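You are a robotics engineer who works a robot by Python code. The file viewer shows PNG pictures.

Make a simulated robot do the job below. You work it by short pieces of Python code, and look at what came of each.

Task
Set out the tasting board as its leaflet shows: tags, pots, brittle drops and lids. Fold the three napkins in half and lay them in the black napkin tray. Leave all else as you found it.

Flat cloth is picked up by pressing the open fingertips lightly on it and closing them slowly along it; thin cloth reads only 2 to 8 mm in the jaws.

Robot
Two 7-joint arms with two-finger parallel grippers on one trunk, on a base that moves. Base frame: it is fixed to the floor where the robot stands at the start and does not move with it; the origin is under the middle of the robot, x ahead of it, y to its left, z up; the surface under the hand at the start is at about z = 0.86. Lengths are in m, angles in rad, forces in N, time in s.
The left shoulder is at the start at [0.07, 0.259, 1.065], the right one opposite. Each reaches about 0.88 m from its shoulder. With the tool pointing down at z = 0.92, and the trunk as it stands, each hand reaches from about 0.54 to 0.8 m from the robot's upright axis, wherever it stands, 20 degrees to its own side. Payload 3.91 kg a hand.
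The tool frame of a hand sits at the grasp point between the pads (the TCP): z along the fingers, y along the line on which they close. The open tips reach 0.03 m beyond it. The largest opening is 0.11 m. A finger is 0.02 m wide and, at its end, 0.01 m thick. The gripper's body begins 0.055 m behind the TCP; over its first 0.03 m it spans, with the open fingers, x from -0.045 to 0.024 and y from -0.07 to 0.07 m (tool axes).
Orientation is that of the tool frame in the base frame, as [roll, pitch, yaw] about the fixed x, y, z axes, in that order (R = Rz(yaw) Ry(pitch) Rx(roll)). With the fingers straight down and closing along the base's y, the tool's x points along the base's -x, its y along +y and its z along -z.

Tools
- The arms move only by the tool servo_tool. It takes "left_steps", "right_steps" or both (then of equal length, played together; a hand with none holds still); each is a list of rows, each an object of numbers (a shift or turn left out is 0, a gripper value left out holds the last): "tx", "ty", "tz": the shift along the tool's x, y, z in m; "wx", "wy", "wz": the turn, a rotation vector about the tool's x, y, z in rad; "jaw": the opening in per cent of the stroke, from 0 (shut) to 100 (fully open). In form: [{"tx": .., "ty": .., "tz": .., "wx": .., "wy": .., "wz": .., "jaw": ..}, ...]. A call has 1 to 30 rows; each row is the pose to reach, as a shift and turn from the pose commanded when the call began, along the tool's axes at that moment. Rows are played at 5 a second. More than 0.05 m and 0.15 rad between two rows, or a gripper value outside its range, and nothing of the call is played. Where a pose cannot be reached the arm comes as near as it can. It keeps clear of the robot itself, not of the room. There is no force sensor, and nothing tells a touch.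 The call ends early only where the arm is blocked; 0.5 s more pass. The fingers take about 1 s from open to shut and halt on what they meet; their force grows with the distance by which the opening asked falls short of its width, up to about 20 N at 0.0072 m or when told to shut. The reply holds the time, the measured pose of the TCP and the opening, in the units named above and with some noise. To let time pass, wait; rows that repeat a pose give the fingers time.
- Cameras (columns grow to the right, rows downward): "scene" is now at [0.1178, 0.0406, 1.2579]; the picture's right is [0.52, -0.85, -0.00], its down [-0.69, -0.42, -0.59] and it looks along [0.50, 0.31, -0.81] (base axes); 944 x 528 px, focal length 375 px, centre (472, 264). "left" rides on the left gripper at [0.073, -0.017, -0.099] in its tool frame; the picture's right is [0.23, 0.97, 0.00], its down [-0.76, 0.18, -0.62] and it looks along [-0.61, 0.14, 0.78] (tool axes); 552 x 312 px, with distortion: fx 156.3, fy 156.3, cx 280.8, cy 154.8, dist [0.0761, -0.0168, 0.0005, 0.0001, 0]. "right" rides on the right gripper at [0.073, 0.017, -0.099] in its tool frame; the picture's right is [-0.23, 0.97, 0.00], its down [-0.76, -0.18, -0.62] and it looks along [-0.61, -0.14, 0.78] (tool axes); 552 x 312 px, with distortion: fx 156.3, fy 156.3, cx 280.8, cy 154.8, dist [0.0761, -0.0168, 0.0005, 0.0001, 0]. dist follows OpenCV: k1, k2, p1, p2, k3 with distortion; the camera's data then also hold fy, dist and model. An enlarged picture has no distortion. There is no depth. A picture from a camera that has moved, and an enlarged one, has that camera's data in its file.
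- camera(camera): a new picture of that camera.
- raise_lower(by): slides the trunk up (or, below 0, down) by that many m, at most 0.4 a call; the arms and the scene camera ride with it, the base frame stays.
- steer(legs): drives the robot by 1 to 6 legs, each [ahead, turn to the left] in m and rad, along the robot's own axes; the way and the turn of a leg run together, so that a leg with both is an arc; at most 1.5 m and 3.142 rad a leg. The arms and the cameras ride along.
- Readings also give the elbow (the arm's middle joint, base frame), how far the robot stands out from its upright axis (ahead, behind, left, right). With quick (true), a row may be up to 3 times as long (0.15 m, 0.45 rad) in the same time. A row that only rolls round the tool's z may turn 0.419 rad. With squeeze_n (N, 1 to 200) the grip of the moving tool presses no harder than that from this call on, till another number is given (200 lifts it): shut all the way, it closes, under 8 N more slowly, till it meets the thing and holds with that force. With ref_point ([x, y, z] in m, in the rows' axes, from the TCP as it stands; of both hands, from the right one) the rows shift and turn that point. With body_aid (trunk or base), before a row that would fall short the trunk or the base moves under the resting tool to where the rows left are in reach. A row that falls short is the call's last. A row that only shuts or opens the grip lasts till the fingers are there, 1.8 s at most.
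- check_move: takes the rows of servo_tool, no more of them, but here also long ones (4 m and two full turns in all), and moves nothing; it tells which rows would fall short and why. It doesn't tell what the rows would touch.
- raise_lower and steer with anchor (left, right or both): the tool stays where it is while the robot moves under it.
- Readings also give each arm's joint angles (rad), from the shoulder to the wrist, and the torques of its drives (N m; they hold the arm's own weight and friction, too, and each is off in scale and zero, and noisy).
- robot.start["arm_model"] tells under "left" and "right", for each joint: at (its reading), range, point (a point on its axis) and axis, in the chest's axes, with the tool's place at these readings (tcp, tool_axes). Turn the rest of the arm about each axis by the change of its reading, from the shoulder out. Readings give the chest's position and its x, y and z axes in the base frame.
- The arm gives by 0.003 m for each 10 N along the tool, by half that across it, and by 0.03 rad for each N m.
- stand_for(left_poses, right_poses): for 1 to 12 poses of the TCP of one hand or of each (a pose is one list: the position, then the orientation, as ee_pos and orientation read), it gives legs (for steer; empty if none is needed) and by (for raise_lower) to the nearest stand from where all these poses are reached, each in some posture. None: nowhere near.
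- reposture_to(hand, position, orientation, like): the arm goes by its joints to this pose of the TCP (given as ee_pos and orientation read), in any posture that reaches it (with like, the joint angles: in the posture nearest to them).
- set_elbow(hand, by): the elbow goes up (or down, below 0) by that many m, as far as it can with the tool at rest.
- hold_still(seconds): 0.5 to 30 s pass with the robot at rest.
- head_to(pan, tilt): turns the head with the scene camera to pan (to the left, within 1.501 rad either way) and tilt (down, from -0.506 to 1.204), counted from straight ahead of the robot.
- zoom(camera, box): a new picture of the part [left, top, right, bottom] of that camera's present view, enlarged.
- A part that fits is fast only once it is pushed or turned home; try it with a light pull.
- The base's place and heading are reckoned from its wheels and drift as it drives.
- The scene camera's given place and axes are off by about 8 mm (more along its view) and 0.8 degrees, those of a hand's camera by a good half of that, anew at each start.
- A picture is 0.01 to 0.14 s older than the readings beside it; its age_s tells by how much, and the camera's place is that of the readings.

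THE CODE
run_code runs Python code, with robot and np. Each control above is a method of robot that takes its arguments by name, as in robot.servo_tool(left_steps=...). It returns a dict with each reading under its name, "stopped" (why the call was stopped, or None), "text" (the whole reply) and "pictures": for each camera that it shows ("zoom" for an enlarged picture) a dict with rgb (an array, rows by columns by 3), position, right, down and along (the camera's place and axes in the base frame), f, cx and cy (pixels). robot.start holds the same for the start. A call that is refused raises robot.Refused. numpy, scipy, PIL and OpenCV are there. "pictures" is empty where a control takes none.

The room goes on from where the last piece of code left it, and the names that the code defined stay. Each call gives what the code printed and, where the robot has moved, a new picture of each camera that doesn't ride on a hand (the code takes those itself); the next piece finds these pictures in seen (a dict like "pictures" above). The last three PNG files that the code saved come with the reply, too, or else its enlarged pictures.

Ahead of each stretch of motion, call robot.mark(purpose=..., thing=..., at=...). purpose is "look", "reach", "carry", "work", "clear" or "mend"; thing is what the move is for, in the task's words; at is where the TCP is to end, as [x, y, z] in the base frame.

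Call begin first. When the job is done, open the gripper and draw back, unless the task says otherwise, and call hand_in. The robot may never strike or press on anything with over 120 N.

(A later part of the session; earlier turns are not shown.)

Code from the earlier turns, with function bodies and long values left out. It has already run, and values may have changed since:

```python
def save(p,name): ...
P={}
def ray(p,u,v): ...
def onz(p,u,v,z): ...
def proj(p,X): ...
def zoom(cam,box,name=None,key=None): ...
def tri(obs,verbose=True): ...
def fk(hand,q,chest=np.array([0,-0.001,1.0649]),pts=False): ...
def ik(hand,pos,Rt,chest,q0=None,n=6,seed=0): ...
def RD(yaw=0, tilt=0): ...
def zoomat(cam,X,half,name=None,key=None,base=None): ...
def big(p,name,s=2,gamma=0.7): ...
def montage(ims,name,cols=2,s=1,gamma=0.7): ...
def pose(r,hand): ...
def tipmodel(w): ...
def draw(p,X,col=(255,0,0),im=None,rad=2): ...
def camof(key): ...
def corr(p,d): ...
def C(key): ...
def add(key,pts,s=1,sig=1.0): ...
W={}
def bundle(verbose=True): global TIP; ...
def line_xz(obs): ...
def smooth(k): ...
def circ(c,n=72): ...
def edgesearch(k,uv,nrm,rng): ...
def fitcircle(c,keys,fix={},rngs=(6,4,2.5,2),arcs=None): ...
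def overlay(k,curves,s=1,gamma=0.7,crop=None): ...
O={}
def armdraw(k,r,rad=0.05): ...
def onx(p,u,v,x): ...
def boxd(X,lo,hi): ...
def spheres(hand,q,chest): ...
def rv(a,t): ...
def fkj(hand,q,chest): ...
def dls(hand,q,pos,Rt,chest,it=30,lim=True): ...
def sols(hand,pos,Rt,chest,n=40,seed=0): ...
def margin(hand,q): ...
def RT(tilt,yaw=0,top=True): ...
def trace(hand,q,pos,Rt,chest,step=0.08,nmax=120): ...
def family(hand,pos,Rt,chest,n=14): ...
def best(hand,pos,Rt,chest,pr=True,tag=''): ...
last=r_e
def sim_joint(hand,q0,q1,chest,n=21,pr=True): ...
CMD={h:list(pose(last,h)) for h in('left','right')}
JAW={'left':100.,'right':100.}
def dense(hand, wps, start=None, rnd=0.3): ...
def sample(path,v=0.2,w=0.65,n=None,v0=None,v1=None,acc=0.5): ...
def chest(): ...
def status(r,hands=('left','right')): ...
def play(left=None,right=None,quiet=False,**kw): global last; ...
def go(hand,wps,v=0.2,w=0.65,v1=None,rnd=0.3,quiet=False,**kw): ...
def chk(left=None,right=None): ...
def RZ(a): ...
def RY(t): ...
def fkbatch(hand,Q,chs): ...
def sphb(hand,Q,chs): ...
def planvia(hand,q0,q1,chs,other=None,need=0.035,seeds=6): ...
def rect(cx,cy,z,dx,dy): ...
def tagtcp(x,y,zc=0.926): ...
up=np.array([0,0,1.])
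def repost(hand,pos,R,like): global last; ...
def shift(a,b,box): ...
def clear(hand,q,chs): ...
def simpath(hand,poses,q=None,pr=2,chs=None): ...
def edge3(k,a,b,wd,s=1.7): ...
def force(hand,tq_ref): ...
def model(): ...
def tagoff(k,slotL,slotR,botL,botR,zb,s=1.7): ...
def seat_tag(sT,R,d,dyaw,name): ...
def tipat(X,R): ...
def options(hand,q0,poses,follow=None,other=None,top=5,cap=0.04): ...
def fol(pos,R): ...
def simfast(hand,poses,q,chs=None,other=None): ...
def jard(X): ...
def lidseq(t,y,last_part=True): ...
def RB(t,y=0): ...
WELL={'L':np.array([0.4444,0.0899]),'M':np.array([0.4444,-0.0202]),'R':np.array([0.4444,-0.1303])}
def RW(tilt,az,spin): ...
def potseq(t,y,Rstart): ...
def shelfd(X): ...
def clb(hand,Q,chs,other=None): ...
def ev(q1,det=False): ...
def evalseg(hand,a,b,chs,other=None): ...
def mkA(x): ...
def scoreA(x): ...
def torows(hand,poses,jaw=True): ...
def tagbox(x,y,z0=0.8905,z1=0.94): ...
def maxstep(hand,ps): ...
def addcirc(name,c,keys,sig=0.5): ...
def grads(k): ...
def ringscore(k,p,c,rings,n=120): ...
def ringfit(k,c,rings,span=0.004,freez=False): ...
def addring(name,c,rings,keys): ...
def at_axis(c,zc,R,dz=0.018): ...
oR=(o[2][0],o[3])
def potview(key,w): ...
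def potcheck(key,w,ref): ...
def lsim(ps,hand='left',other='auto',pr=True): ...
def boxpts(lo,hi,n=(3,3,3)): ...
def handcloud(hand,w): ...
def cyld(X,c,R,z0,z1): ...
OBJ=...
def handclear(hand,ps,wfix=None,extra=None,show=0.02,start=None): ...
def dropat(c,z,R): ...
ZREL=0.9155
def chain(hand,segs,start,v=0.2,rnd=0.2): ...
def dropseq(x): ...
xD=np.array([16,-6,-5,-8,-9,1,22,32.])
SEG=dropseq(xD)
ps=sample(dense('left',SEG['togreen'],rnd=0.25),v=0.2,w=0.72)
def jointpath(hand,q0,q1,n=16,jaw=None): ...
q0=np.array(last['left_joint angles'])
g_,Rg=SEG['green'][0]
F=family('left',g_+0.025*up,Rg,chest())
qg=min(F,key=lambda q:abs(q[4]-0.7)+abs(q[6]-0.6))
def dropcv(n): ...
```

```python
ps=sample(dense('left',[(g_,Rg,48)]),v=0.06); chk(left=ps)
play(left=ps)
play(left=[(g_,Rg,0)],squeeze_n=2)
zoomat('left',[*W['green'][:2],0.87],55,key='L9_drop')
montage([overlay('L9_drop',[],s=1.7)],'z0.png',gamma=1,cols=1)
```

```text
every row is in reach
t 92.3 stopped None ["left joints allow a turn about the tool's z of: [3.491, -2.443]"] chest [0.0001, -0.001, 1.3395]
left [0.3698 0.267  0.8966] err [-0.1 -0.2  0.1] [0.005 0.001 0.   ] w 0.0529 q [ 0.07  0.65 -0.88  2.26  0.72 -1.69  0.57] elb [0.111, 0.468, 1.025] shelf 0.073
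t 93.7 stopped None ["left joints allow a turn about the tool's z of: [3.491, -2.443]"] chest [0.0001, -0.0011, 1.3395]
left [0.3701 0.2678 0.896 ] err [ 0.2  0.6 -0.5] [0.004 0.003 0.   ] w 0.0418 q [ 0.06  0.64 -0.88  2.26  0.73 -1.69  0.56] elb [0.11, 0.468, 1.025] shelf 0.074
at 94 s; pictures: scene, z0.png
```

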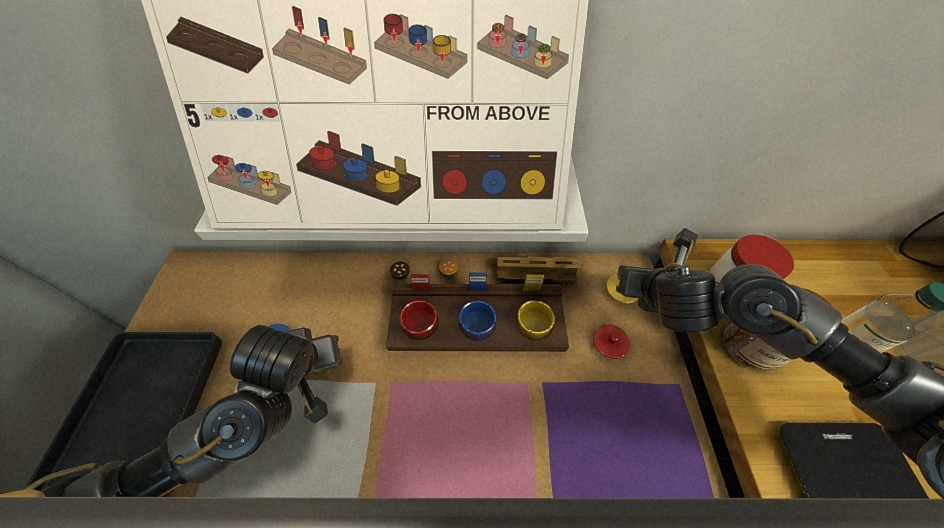

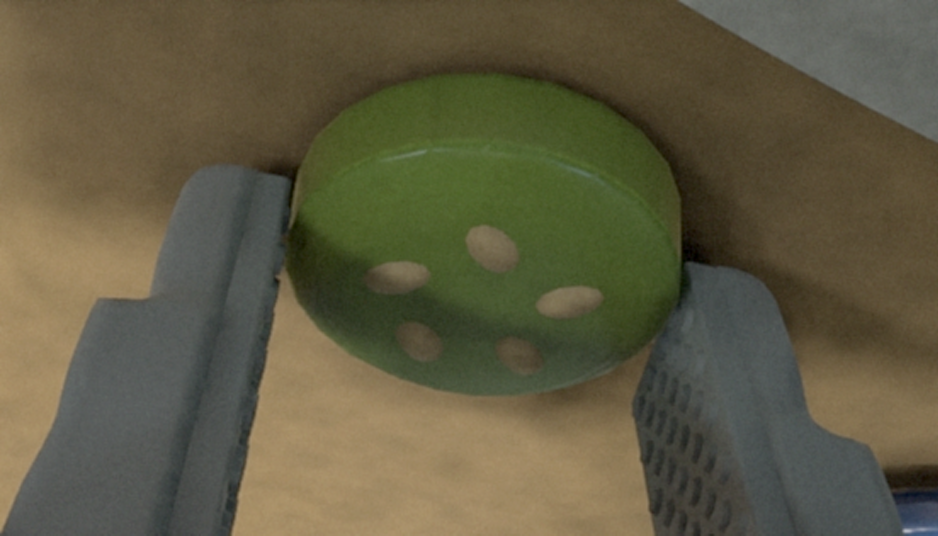

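```python
JAW['left']=0.
wR=SEG['green'][1:]
ps=sample(dense('left',wR,rnd=0.3),v=0.16); keep=OBJ.pop('green'); print(handclear('left',ps,wfix=0.042)); assert lsim(ps); chk(left=ps)
robot.mark(purpose="carry", thing="green drop", at=list(map(float,wR[-1][0])))
ps_a=sample(dense('left',[(g_+0.022*up,)]),v=0.08)
play(left=ps_a,quiet=True); print(last['left_gripper_width'])
zoom('left',[215,95,345,170],None,'L9b')
assert last['left_gripper_width']>0.040
ps=sample(dense('left',wR[1:],rnd=0.3),v=0.16); assert lsim(ps); chk(left=ps)
print(handclear('left',ps,wfix=0.042,extra=(np.vstack([circ([*W['green'][:2],z,0.021],16) for z in(0.86,0.873)])-g_)@Rg))
montage([overlay('L9b',[],s=1.7)],'z0.png',gamma=1,cols=1)
```

```text
{'table': 0.0111, 'ypot': 0.0014, 'bpot': 0.0174, 'rpot': 0.0158}
sim 16 True {'shelf': 0.022, 'wall': 0.171, 'jars': 0.229, 'table': 0.095, 'body': 0.145, 'other': 0.038} m 0.19 [ 0.54 -0.18 -1.23  1.6   0.26 -1.77  0.88] jump 0.11
every row is in reach
0.0418
sim 15 True {'shelf': 0.022, 'wall': 0.171, 'jars': 0.229, 'table': 0.094, 'body': 0.145, 'other': 0.037} m 0.19 [ 0.54 -0.18 -1.23  1.6   0.26 -1.77  0.89] jump 0.12
every row is in reach
{'ypot': -0.0044, 'bpot': 0.0101, 'rpot': 0.0098}
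at 95 s; pictures: scene, z0.png
```

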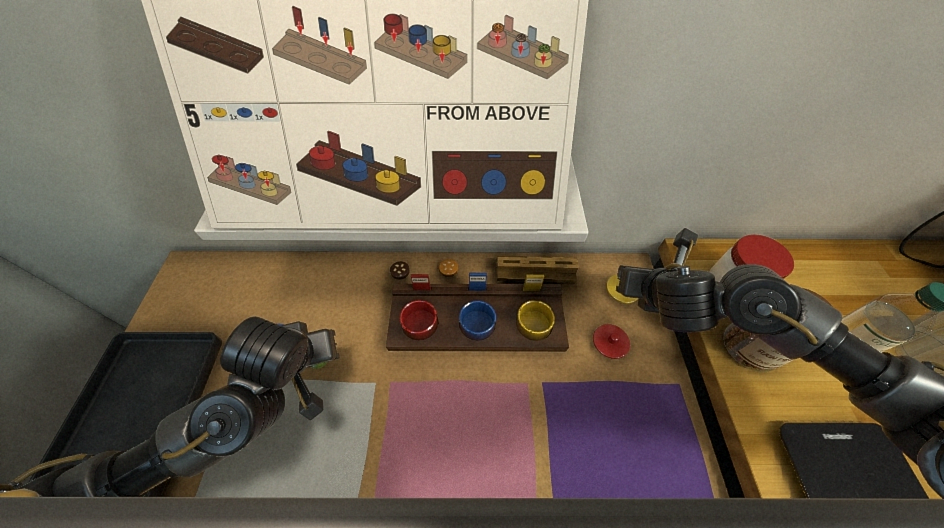

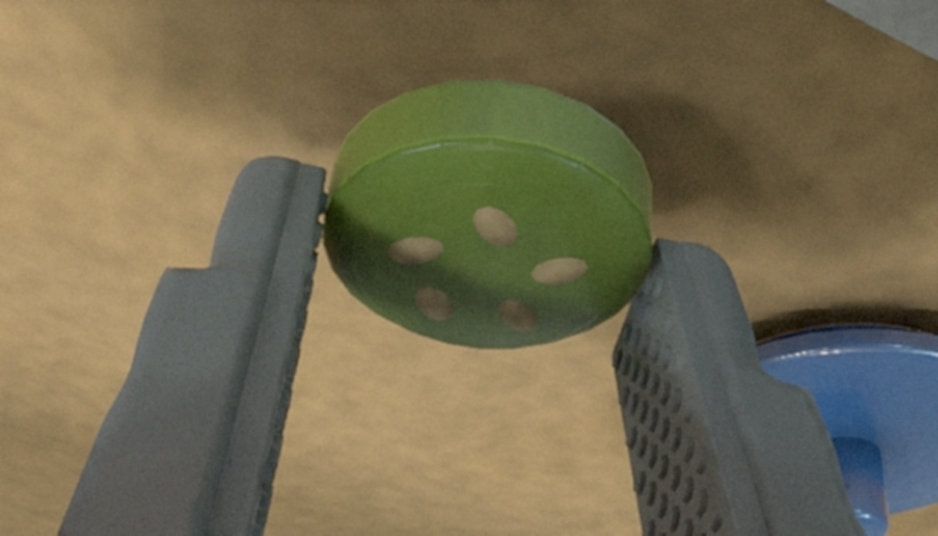

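```python
play(left=ps)
zoomat('left',[*WELL['R'],0.91],70,key='L10_drop')
montage([overlay('L10_drop',[circ([*WELL['R']+[0.0002,0.001],0.912,0.034])],s=1.7)],'z0.png',gamma=1,cols=1)
```

```text
t 98.1 stopped None ["left joints allow a turn about the tool's z of: [0.175, -2.793]"] chest [0.0002, -0.0015, 1.3403]
left [ 0.437  -0.1291  0.9442] err [ 0.6 -0.  -0.6] [ 0.001 -0.002  0.004] w 0.0418 q [ 0.54 -0.18 -1.23  1.6   0.25 -1.77  0.9 ] elb [0.266, 0.162, 1.03] shelf 0.024
at 98 s; pictures: scene, z0.png
```

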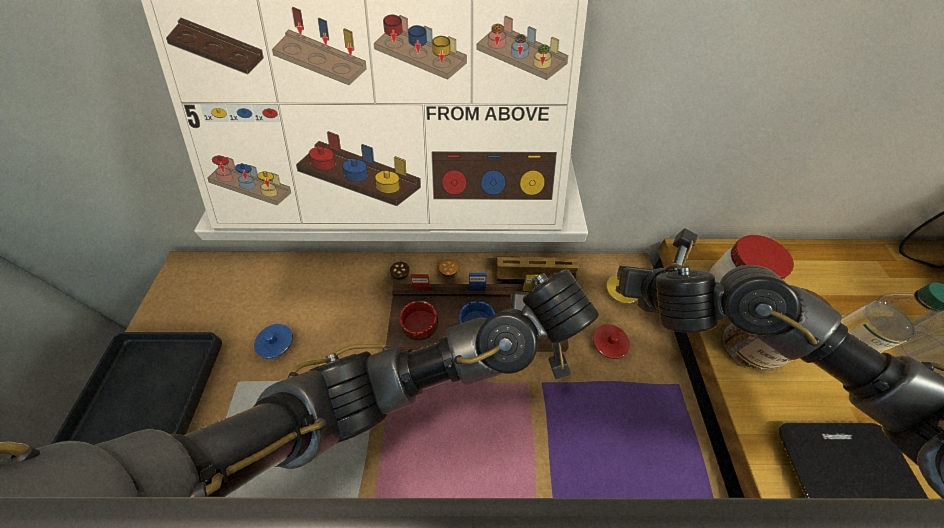

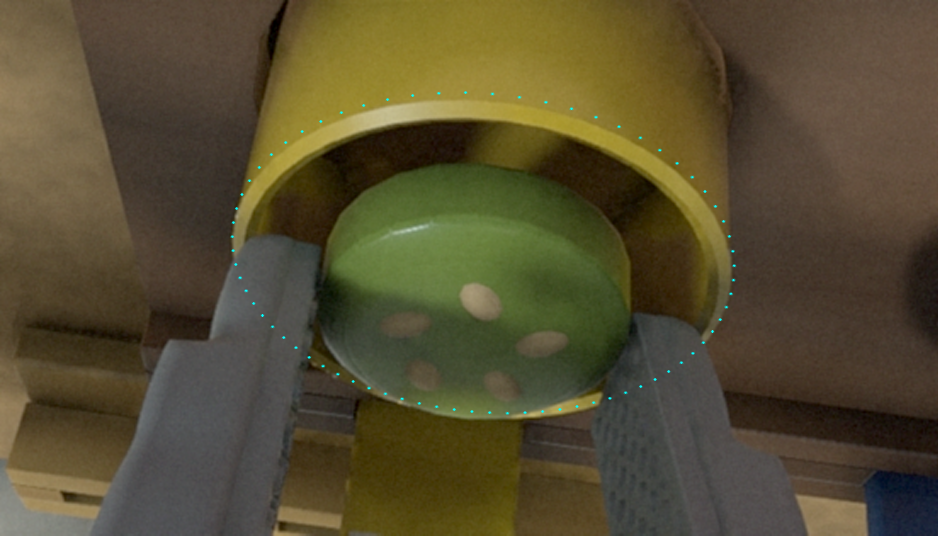

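```python
p_,R_=CMD['left']
robot.mark(purpose="clear", thing="green drop", at=list(map(float,SEG['todark'][0][0])))
play(left=[(p_,R_,47)])
zoomat('left',[*WELL['R'],0.90],70,key='L11_drop')
d_,Rd=SEG['dark'][0]
ps=sample(dense('left',SEG['todark'],rnd=0.3),v=0.2); print(handclear('left',ps)); print(lsim(ps)); chk(left=ps)
montage([overlay('L11_drop',[],s=1.7)],'z0.png',gamma=1,cols=1)
```

```text
t 98.6 stopped None ["left joints allow a turn about the tool's z of: [0.175, -2.793]"] chest [0.0001, -0.0014, 1.3403]
left [ 0.436  -0.1292  0.9441] err [-0.4 -0.1 -0.7] [-0.001 -0.002 -0.005] w 0.0518 q [ 0.53 -0.18 -1.23  1.6   0.24 -1.76  0.9 ] elb [0.266, 0.163, 1.029] shelf 0.024
{'board': 0.0167, 'rail': 0.0152, 'ypot': 0.0039, 'bpot': 0.0119, 'rpot': 0.0081, 'dark': 0.0078}
sim 15 True {'shelf': 0.02, 'wall': 0.029, 'jars': 0.237, 'table': 0.059, 'body': 0.149, 'other': 0.045} m 0.21 [ 0.46  0.03 -0.57  1.55  0.75 -1.73 -0.16] jump 0.37
True
every row is in reach
at 99 s; pictures: scene, z0.png
```

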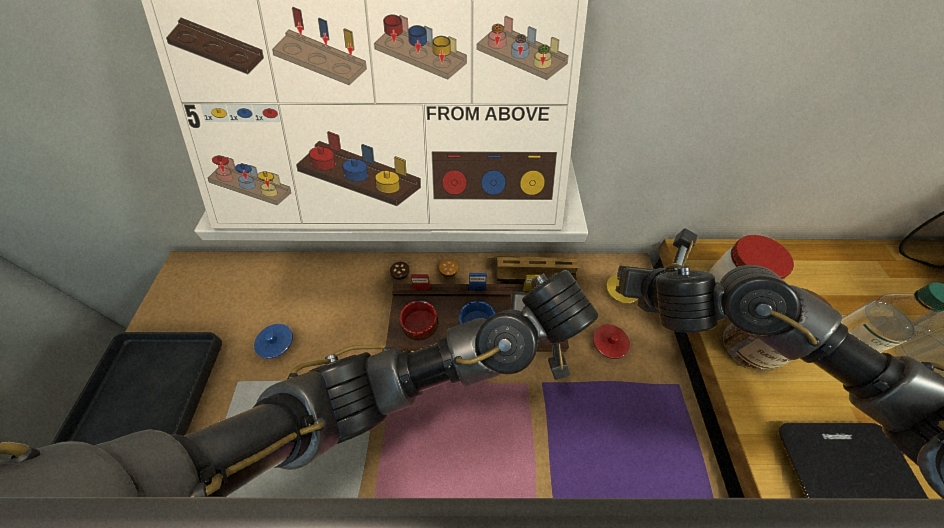

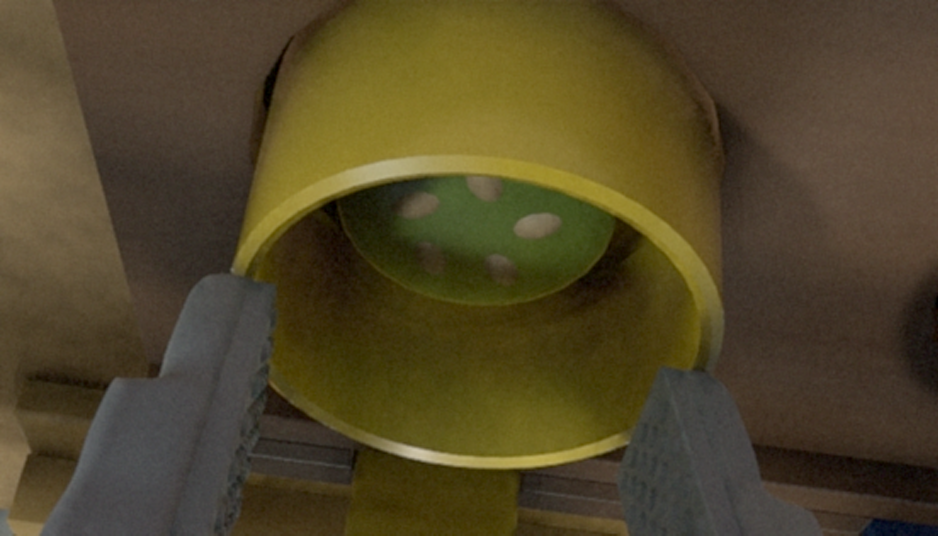

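```python
def spread(hand,ps,step=2,dq5=0.7):
    Q,ok,mn,m=simfast(hand,ps,np.array(last[hand+'_joint angles']))
    for i in range(0,len(Q),step):
        T=np.array(trace(hand,Q[i],ps[i][0],ps[i][1],chest(),step=0.1,nmax=16)); c=clb(hand,T,chest())[2]
        good=T[c['shelf']>0.008][:,4]
        print(i,np.round(ps[i][0],3),np.round(Q[i],2),'q5 range',np.round([T[:,4].min(),T[:,4].max()],2),'clear for',np.round([good.min(),good.max()],2) if len(good) else None,'table %.3f'%c['table'].min())
spread('left',ps)
```

```text
0 [ 0.435 -0.122  0.952] [ 0.57 -0.14 -1.3   1.66  0.25 -1.77  0.96] q5 range [-1.03  1.44] clear for [-1.03  1.44] table 0.101
2 [ 0.434 -0.05   0.955] [ 0.56  0.05 -1.3   1.88  0.26 -1.8   0.96] q5 range [-1.03  1.45] clear for [-1.03  1.45] table 0.074
4 [0.434 0.029 0.955] [ 0.5   0.24 -1.23  2.06  0.28 -1.78  0.88] q5 range [-0.98  1.41] clear for [-0.98  1.34] table 0.054
6 [0.433 0.108 0.955] [ 0.39  0.4  -1.09  2.19  0.36 -1.72  0.71] q5 range [-0.84  1.45] clear for [-0.84  1.45] table 0.044
8 [0.443 0.183 0.944] [ 0.18  0.41 -0.8   2.21  0.62 -1.67  0.18] q5 range [-0.59  1.43] clear for [-0.59  1.43] table 0.041
10 [0.501 0.207 0.92 ] [ 0.24  0.21 -0.54  1.93  0.76 -1.75 -0.22] q5 range [-0.53  1.45] clear for [-0.53  1.45] table 0.050
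12 [0.566 0.18  0.915] [ 0.42  0.08 -0.51  1.62  0.75 -1.76 -0.2 ] q5 range [-0.53  1.44] clear for [-0.53  1.44] table 0.075
14 [0.575 0.146 0.913] [ 0.46  0.03 -0.57  1.55  0.75 -1.73 -0.16] q5 range [-0.52  1.44] clear for [-0.52  1.44] table 0.082
at 99 s; pictures: none, as the robot has not moved
```

```python
robot.mark(purpose="reach", thing="dark (cocoa) drop", at=list(map(float,d_)))
play(left=ps)
zoomat('left',[*W['dark'][:2],0.87],55,key='L12_drop')
P['L12']=robot.camera(camera='left')['pictures']['left']
montage([overlay('L12_drop',dropcv('dark'),s=1.7),overlay('L12',[],s=1.7)],'z0.png',gamma=1)
```

```text
t 102.2 stopped None ["left joints allow a turn about the tool's z of: [4.363, -3.665]"] chest [0.0003, -0.0014, 1.3395]
left [0.5749 0.1457 0.9125] err [ 0.3 -0.3 -0.5] [-0.  0. -0.] w 0.0518 q [ 0.46  0.03 -0.56  1.55  0.74 -1.73 -0.15] elb [0.261, 0.2529, 1.011] shelf 0.023
at 102 s; pictures: scene, z0.png
```

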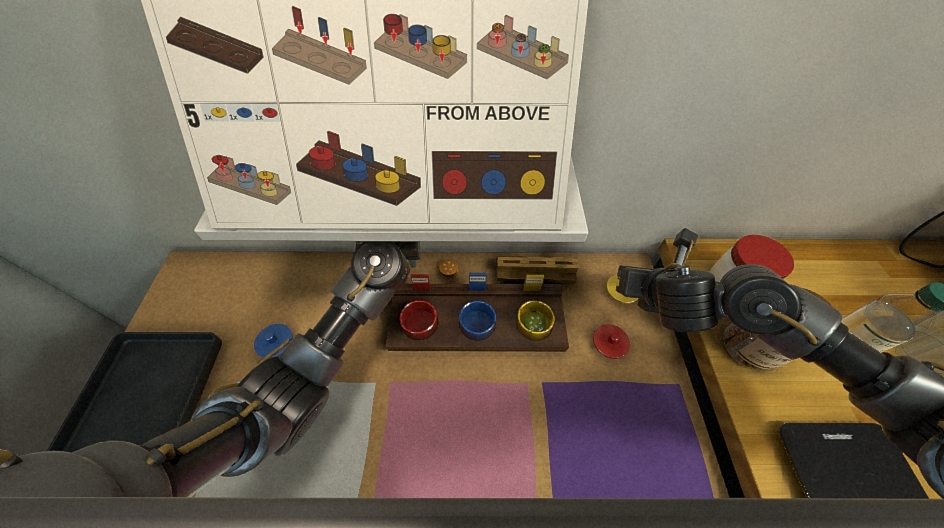

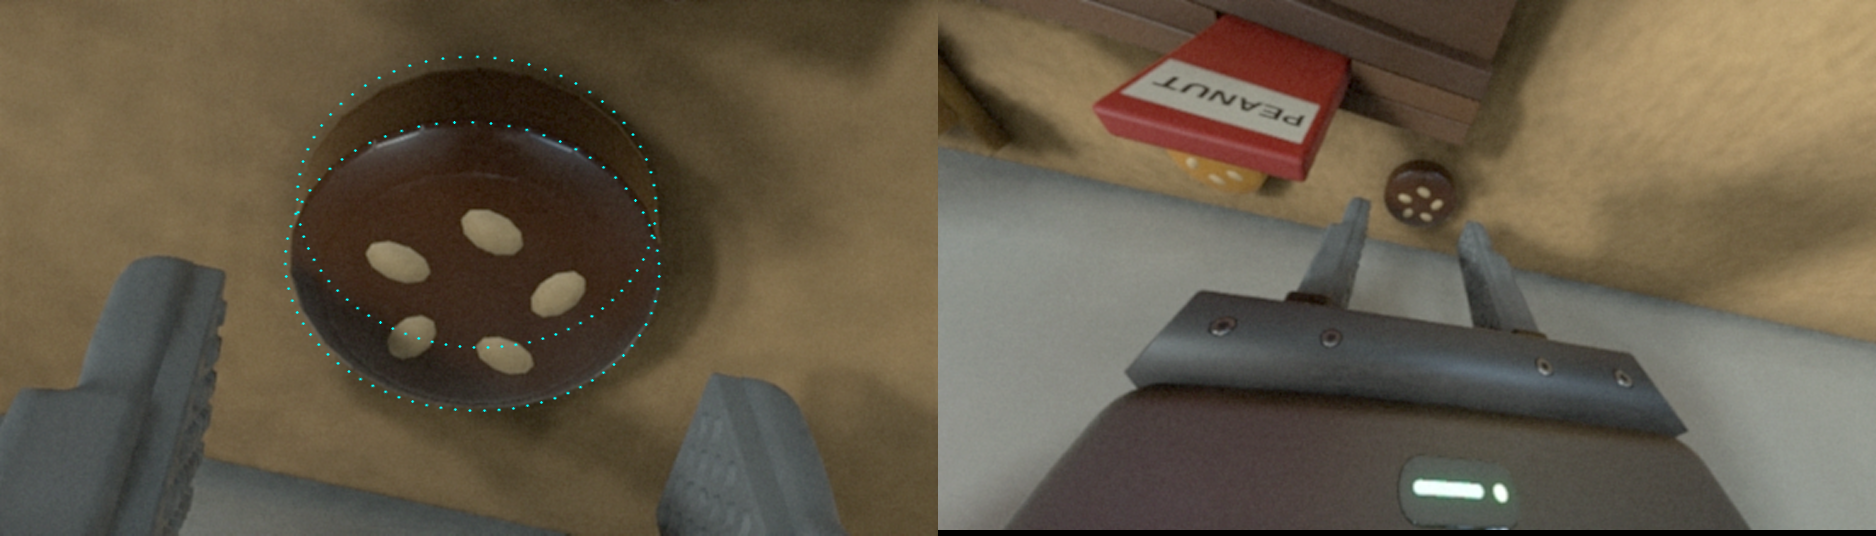

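```python
play(left=sample(dense('left',[(d_,Rd)]),v=0.05),quiet=True)
play(left=[(d_,Rd,0)],squeeze_n=2)
assert 0.040<last['left_gripper_width']<0.043
zoomat('left',[*W['dark'][:2],0.87],55,key='L13_drop')
OBJ.pop('dark',None)
ps=sample(dense('left',SEG['dark'][1:],rnd=0.3),v=0.15); ex=(np.vstack([circ([*W['dark'][:2],z,0.021],16) for z in(0.86,0.873)])-d_)@Rd
print(handclear('left',ps,wfix=0.042,extra=ex)); assert lsim(ps)
msg=robot.check_move(left_steps=torows('left',ps,False))['text']; print(msg); assert 'every row' in msg
robot.mark(purpose="carry", thing="dark (cocoa) drop", at=list(map(float,ps[-1][0])))
play(left=ps)
zoomat('left',[*WELL['M'],0.91],70,key='L14_drop')
montage([overlay('L13_drop',[],s=1.7),overlay('L14_drop',[circ([*WELL['M'],0.912,0.034])],s=1.7)],'z0.png',gamma=1)
```

```text
t 104.5 stopped None ["left joints allow a turn about the tool's z of: [4.363, -3.665]"] chest [0.0001, -0.0012, 1.3395]
left [0.5746 0.146  0.897 ] err [ 0.  0. -0.] [ 0.    -0.002 -0.001] w 0.0414 q [ 0.43  0.   -0.53  1.52  0.73 -1.68 -0.17] elb [0.253, 0.245, 1.007] shelf 0.039
{'table': 0.0041, 'tagL': 0.0179, 'bpot': -0.0065, 'rpot': 0.0079}
sim 16 True {'shelf': 0.022, 'wall': 0.03, 'jars': 0.339, 'table': 0.058, 'body': 0.146, 'other': 0.146} m 0.20 [ 0.46  0.07 -1.15  1.91  0.33 -1.81  0.7 ] jump 0.29
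every row is in reach
t 108.3 stopped None ["left joints allow a turn about the tool's z of: [0.524, -2.618]"] chest [0.0003, -0.0012, 1.3395]
left [ 0.4363 -0.0193  0.9442] err [-0.1 -0.4 -0.6] [ 0.003 -0.004  0.002] w 0.0414 q [ 0.46  0.08 -1.16  1.91  0.34 -1.81  0.71] elb [0.251, 0.259, 1.006] shelf 0.025
at 108 s; pictures: scene, z0.png
```

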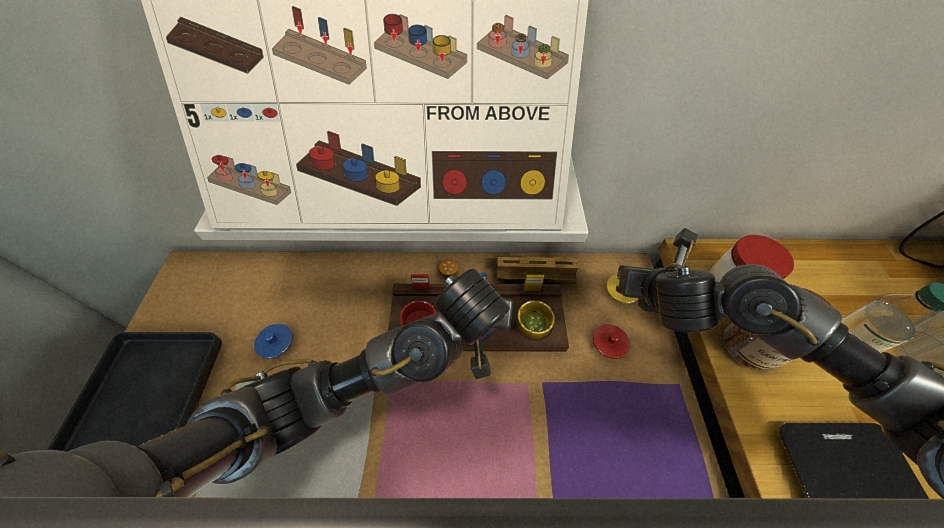

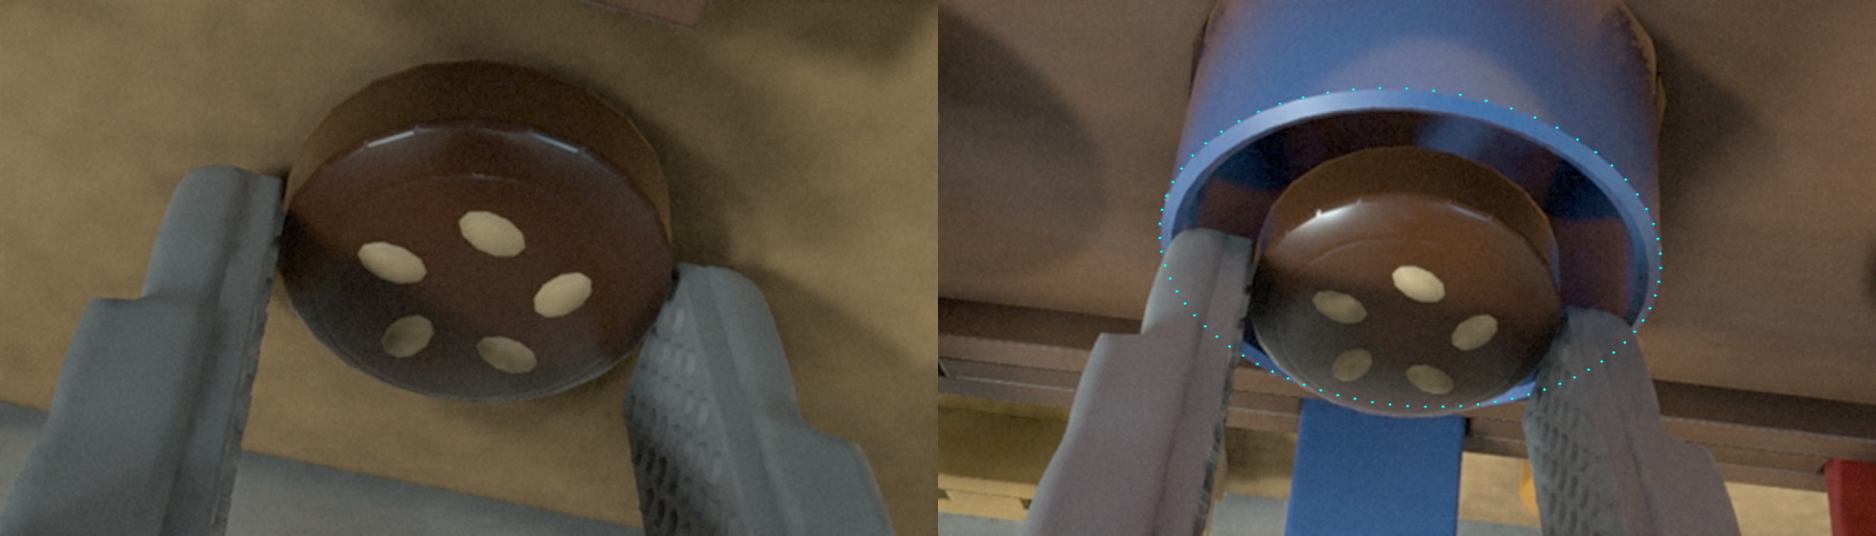

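```python
p_,R_=CMD['left']
robot.mark(purpose="clear", thing="dark (cocoa) drop", at=list(map(float,SEG['toorange'][0][0])))
play(left=[(p_,R_,47)],quiet=True)
zoomat('left',[*WELL['M'],0.90],70,key='L15_drop')
pl_,Rl_=pose(last,'left'); pr_,Rr_=pose(last,'right')
def boxedges(lo,hi,p,R):
    c=lambda x,y,z:p+R@np.array([x,y,z])
    return [np.array([c(lo[0],lo[1],z),c(hi[0],lo[1],z),c(hi[0],hi[1],z),c(lo[0],hi[1],z)]) for z in(lo[2],hi[2])]+[np.array([c(lo[0],y,lo[2]),c(hi[0],y,lo[2]),c(hi[0],y,hi[2]),c(lo[0],y,hi[2])]) for y in(lo[1],hi[1])]
cv=boxedges([0.055,-0.037,-0.128],[0.10,0.003,-0.085],pl_,Rl_)
zoom('scene',[410,255,560,390],None,'j_cam')
pd=(np.array([0.3598,-0.1421,1.1062]),RD(0,0)); 
montage([overlay('L15_drop',[],s=1.7),overlay('j_cam',cv,gamma=0.5),overlay('d',boxedges([0.055,-0.003,-0.128],[0.10,0.037,-0.085],*pd)+boxedges([-0.045,-0.07,-0.085],[0.024,0.07,-0.055],*pd),s=2,gamma=0.5)[0:536,950:1888]],'z0.png',gamma=1)
o_,Ro=SEG['orange'][0]
ps=sample(dense('left',SEG['toorange'],rnd=0.3),v=0.18); print(handclear('left',ps,show=0.03)); print(lsim(ps)); chk(left=ps)
```

```text
{'board': 0.0213, 'rail': 0.0184, 'wall': 0.0259, 'table': 0.0214, 'tagL': 0.025, 'tagM': 0.0262, 'bpot': 0.004, 'rpot': 0.0087, 'orange': 0.0075}
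sim 17 True {'shelf': 0.02, 'wall': 0.024, 'jars': 0.347, 'table': 0.061, 'body': 0.149, 'other': 0.155} m 0.21 [ 0.54 -0.14 -0.71  1.35  0.82 -1.67 -0.1 ] jump 0.34
True
every row is in reach
at 109 s; pictures: scene, z0.png
```

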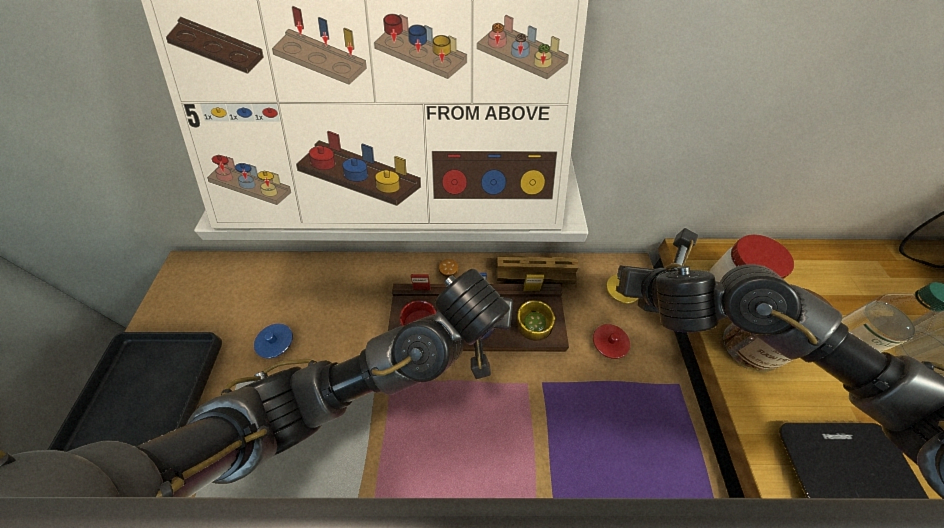

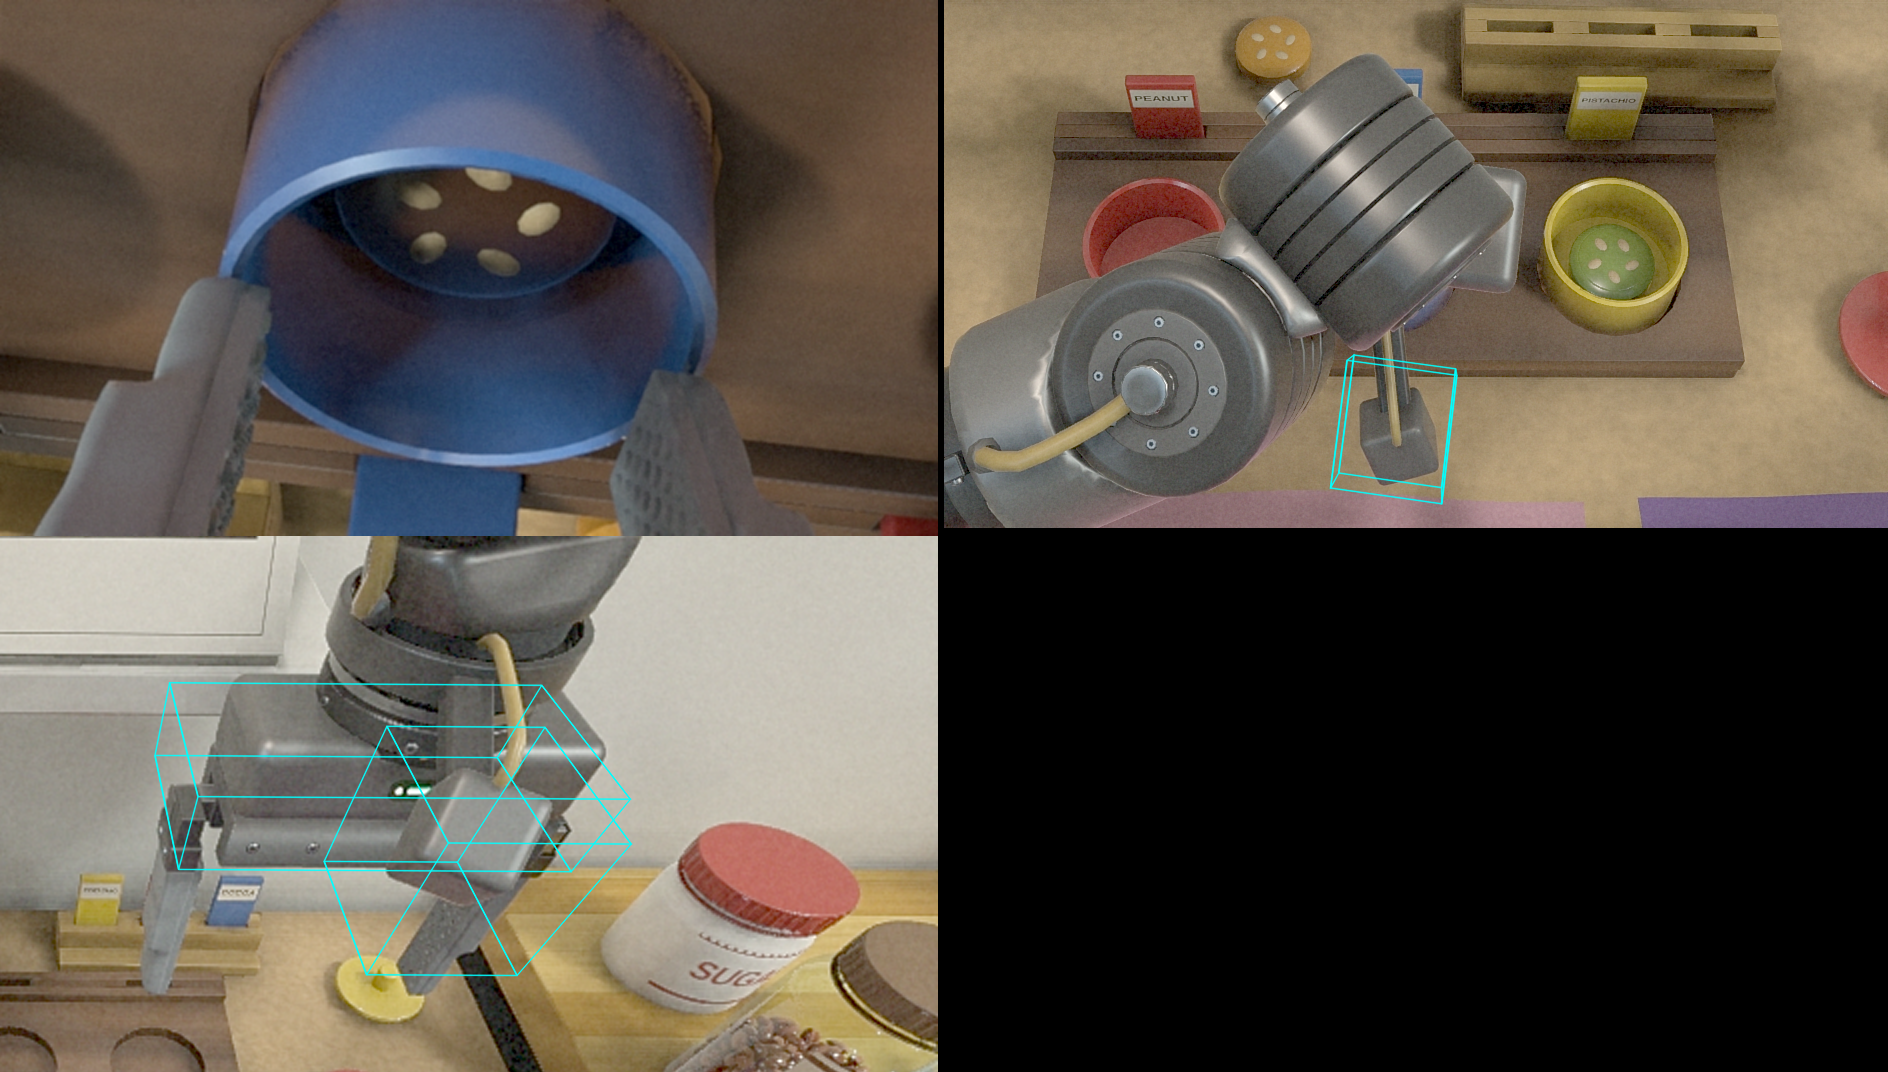

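```python
robot.mark(purpose="reach", thing="orange (peanut) drop", at=list(map(float,o_)))
play(left=ps)
zoomat('left',[*W['orange'][:2],0.87],55,key='L16_drop')
P['L16']=robot.camera(camera='left')['pictures']['left']
montage([overlay('L16_drop',dropcv('orange'),s=1.7),overlay('L16',[],s=1.7)],'z0.png',gamma=1)
```

```text
t 112.9 stopped None ["left joints allow a turn about the tool's z of: [4.712, -1.222]"] chest [0.0003, -0.0016, 1.3396]
left [0.5812 0.0405 0.9124] err [ 0.2 -0.5 -0.6] [ 0.002  0.002 -0.003] w 0.0514 q [ 0.54 -0.13 -0.7   1.36  0.75 -1.67 -0.04] elb [0.281, 0.189, 1.032] shelf 0.023
at 113 s; pictures: scene, z0.png
```

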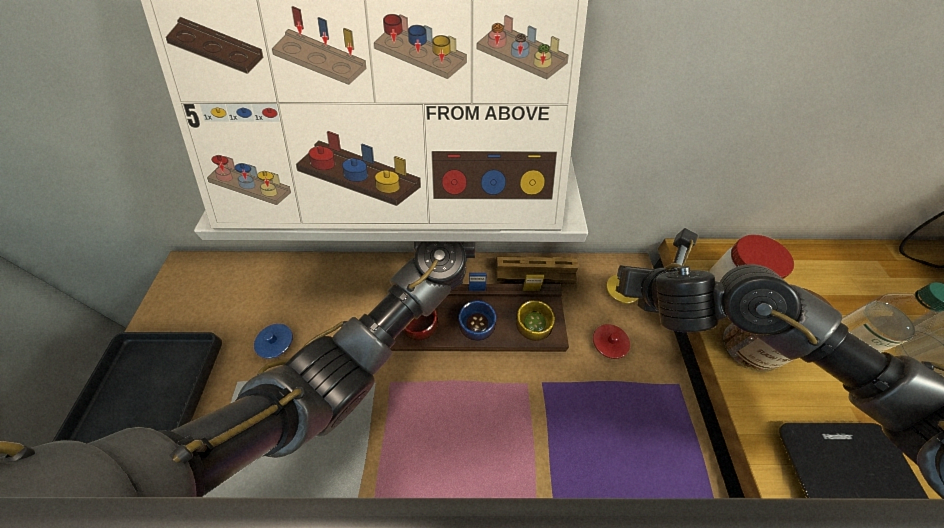

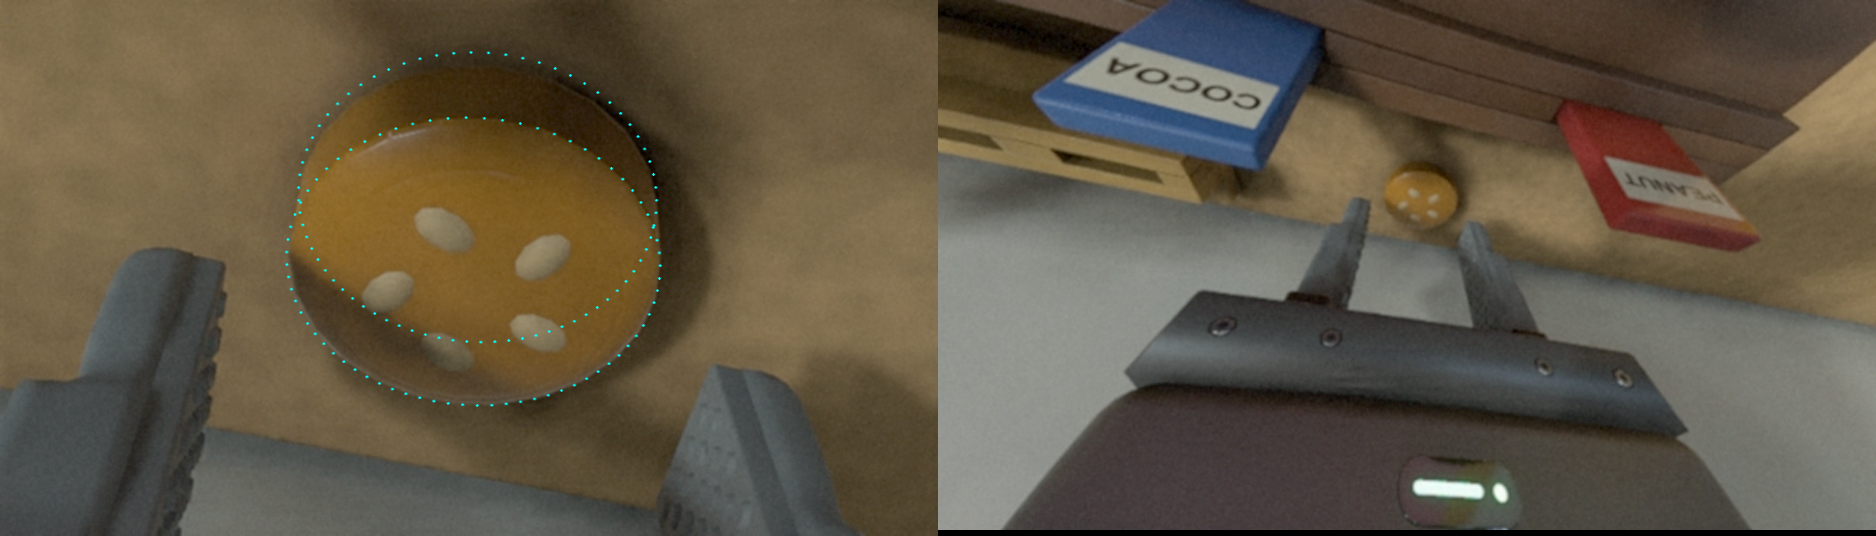

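```python
play(left=sample(dense('left',[(o_,Ro)]),v=0.05),quiet=True)
play(left=[(o_,Ro,0)],squeeze_n=2)
assert 0.040<last['left_gripper_width']<0.043
OBJ.pop('orange',None)
ps=sample(dense('left',SEG['orange'][1:],rnd=0.3),v=0.15); ex=(np.vstack([circ([*W['orange'][:2],z,0.021],16) for z in(0.86,0.873)])-o_)@Ro
print(handclear('left',ps,wfix=0.042,extra=ex)); assert lsim(ps)
def reach_ok(hand,ps):
    st=int(np.ceil(len(ps)/30)); sub=ps[::-1][::st][::-1]
    msg=robot.check_move(**{hand+'_steps':torows(hand,sub,False)})['text']
    if 'every row' not in msg: print(msg)
    return 'every row' in msg
assert reach_ok('left',ps)
robot.mark(purpose="carry", thing="orange (peanut) drop", at=list(map(float,ps[-1][0])))
play(left=ps)
zoomat('left',[*WELL['L'],0.91],70,key='L17_drop')
montage([overlay('L17_drop',[circ([*WELL['L'],0.912,0.034])],s=1.7)],'z0.png',gamma=1,cols=1)
```

```text
t 115.1 stopped None ["left joints allow a turn about the tool's z of: [6.109, -0.524]"] chest [-0.0002, -0.0015, 1.3396]
left [0.5811 0.0411 0.8969] err [ 0.1  0.1 -0.1] [ 0.002  0.002 -0.003] w 0.0414 q [ 0.51 -0.15 -0.66  1.32  0.73 -1.61 -0.06] elb [0.274, 0.183, 1.029] shelf 0.039
{'table': 0.004, 'tagM': 0.0198, 'rpot': -0.0065}
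sim 16 True {'shelf': 0.022, 'wall': 0.024, 'jars': 0.407, 'table': 0.057, 'body': 0.146, 'other': 0.227} m 0.21 [ 0.32  0.27 -0.97  2.11  0.47 -1.79  0.39] jump 0.30
t 118.8 stopped None ["left joints allow a turn about the tool's z of: [0.349, -2.793]"] chest [0.0004, -0.0013, 1.3395]
left [0.4376 0.0916 0.9442] err [ 0.5  0.2 -0.6] [ 0.003 -0.002 -0.002] w 0.0414 q [ 0.34  0.28 -0.99  2.11  0.49 -1.79  0.39] elb [0.208, 0.339, 0.995] shelf 0.024
at 119 s; pictures: scene, z0.png
```

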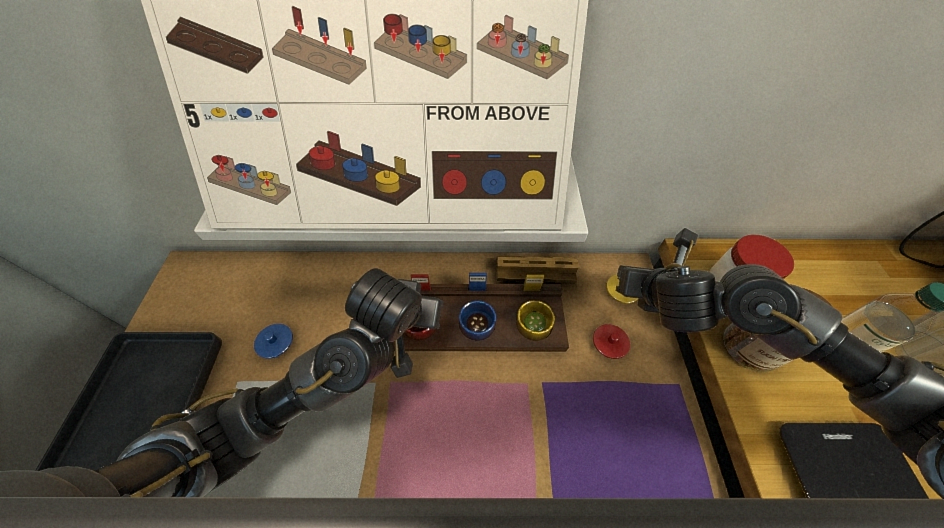

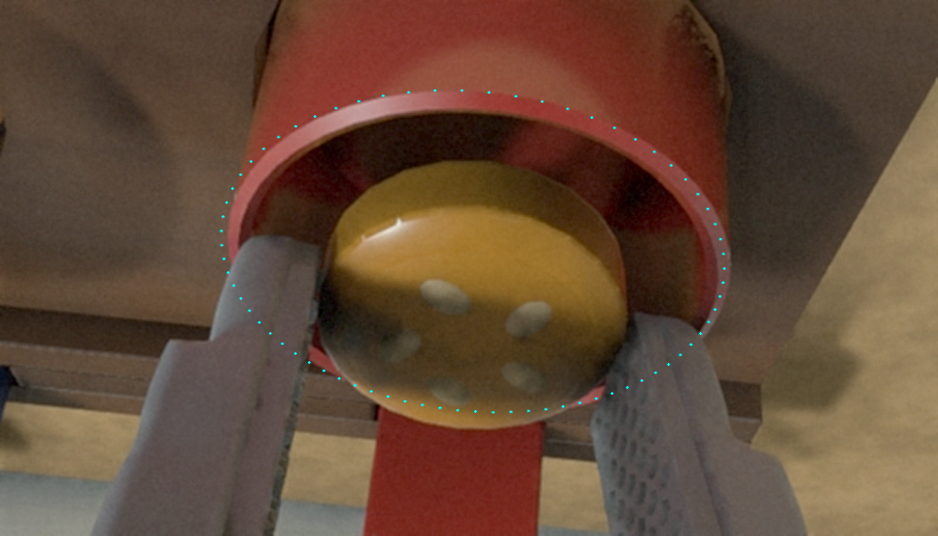

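```python
p_,R_=CMD['left']
robot.mark(purpose="clear", thing="orange (peanut) drop", at=list(map(float,p_+0.011*up)))
play(left=[(p_,R_,47)],quiet=True)
zoomat('left',[*WELL['L'],0.90],70,key='L18_drop')
ZK=0.8852
res=[]
for yb in(5,12,20,28):
  for yv in(-5,3,10):
    Rk=RB(32,yb); k_=at_axis(O['blid'],ZK,Rk,0.021); Rv=RB(32,yv); Rm=RB(32,-6)
    A_=[(dropat(WELL['L']+[0,0.01],ZREL+0.011,RB(30,-7)),RB(30,-7)),(at_axis([0.44,0.2],0.935,Rv,0.021),Rv),(k_+0.026*up,Rk,33)]
    B_=[(k_,),(k_+0.04*up,),(at_axis([0.44,0.17],ZK+0.06,Rv,0.021),Rv),(at_axis(WELL['M']+[0,0.02],ZK+0.06,Rm,0.021),Rm),(at_axis(WELL['M'],ZK+0.046,Rm,0.021),)]
    ps=sample(dense('left',A_,rnd=0.3)); ps2=sample(dense('left',B_,start=ps[-1],rnd=0.3))
    Q,ok,mn,m=simfast('left',ps+ps2,np.array(last['left_joint angles']))
    print(yb,yv,ok,mn,round(m,2),'jump %.2f'%np.abs(np.diff(Q,axis=0)).max(),np.round(Q[min(len(ps),len(Q))-1],2),'minq2 %.2f'%Q[:,1].min())
montage([overlay('L18_drop',[],s=1.7)],'z0.png',gamma=1,cols=1)
```

```text
5 -5 True {'shelf': 0.024, 'wall': 0.169, 'jars': 0.339, 'table': 0.042, 'body': 0.143} 0.0 jump 0.48 [-0.07  0.3  -0.21  2.25  1.43 -1.64 -1.01] minq2 0.11
5 3 True {'shelf': 0.024, 'wall': 0.169, 'jars': 0.339, 'table': 0.042, 'body': 0.147} 0.0 jump 0.48 [-0.07  0.32 -0.23  2.25  1.47 -1.64 -1.02] minq2 0.11
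5 10 True {'shelf': 0.024, 'wall': 0.169, 'jars': 0.339, 'table': 0.042, 'body': 0.15} 0.0 jump 0.54 [-0.07  0.32 -0.23  2.25  1.47 -1.64 -1.02] minq2 0.11
12 -5 True {'shelf': 0.024, 'wall': 0.169, 'jars': 0.339, 'table': 0.048, 'body': 0.142} 0.02 jump 0.56 [-0.09  0.41 -0.34  2.26  1.3  -1.58 -0.61] minq2 0.14
12 3 True {'shelf': 0.024, 'wall': 0.169, 'jars': 0.339, 'table': 0.049, 'body': 0.147} 0.0 jump 0.56 [-0.07  0.45 -0.4   2.26  1.38 -1.58 -0.62] minq2 0.14
12 10 True {'shelf': 0.024, 'wall': 0.169, 'jars': 0.339, 'table': 0.049, 'body': 0.15} 0.0 jump 0.57 [-0.06  0.48 -0.45  2.26  1.43 -1.58 -0.62] minq2 0.13
20 -5 True {'shelf': 0.024, 'wall': 0.169, 'jars': 0.339, 'table': 0.076, 'body': 0.143} 0.18 jump 0.39 [-0.07  0.62 -0.54  2.26  1.05 -1.55  0.03] minq2 0.14
20 3 True {'shelf': 0.024, 'wall': 0.169, 'jars': 0.339, 'table': 0.08, 'body': 0.146} 0.18 jump 0.42 [-0.05  0.65 -0.6   2.26  1.12 -1.56  0.02] minq2 0.14
20 10 True {'shelf': 0.024, 'wall': 0.169, 'jars': 0.339, 'table': 0.082, 'body': 0.149} 0.17 jump 0.44 [-0.02  0.67 -0.65  2.26  1.17 -1.56  0.02] minq2 0.14
28 -5 True {'shelf': 0.024, 'wall': 0.169, 'jars': 0.339, 'table': 0.083, 'body': 0.143} 0.19 jump 0.19 [ 0.02  0.78 -0.72  2.26  0.8  -1.6   0.61] minq2 0.14
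28 3 True {'shelf': 0.024, 'wall': 0.169, 'jars': 0.339, 'table': 0.082, 'body': 0.146} 0.19 jump 0.16 [ 0.05  0.8  -0.78  2.26  0.86 -1.6   0.6 ] minq2 0.14
28 10 True {'shelf': 0.024, 'wall': 0.169, 'jars': 0.339, 'table': 0.082, 'body': 0.149} 0.17 jump 0.17 [ 0.08  0.82 -0.83  2.26  0.9  -1.6   0.59] minq2 0.14
at 120 s; pictures: scene, z0.png
```

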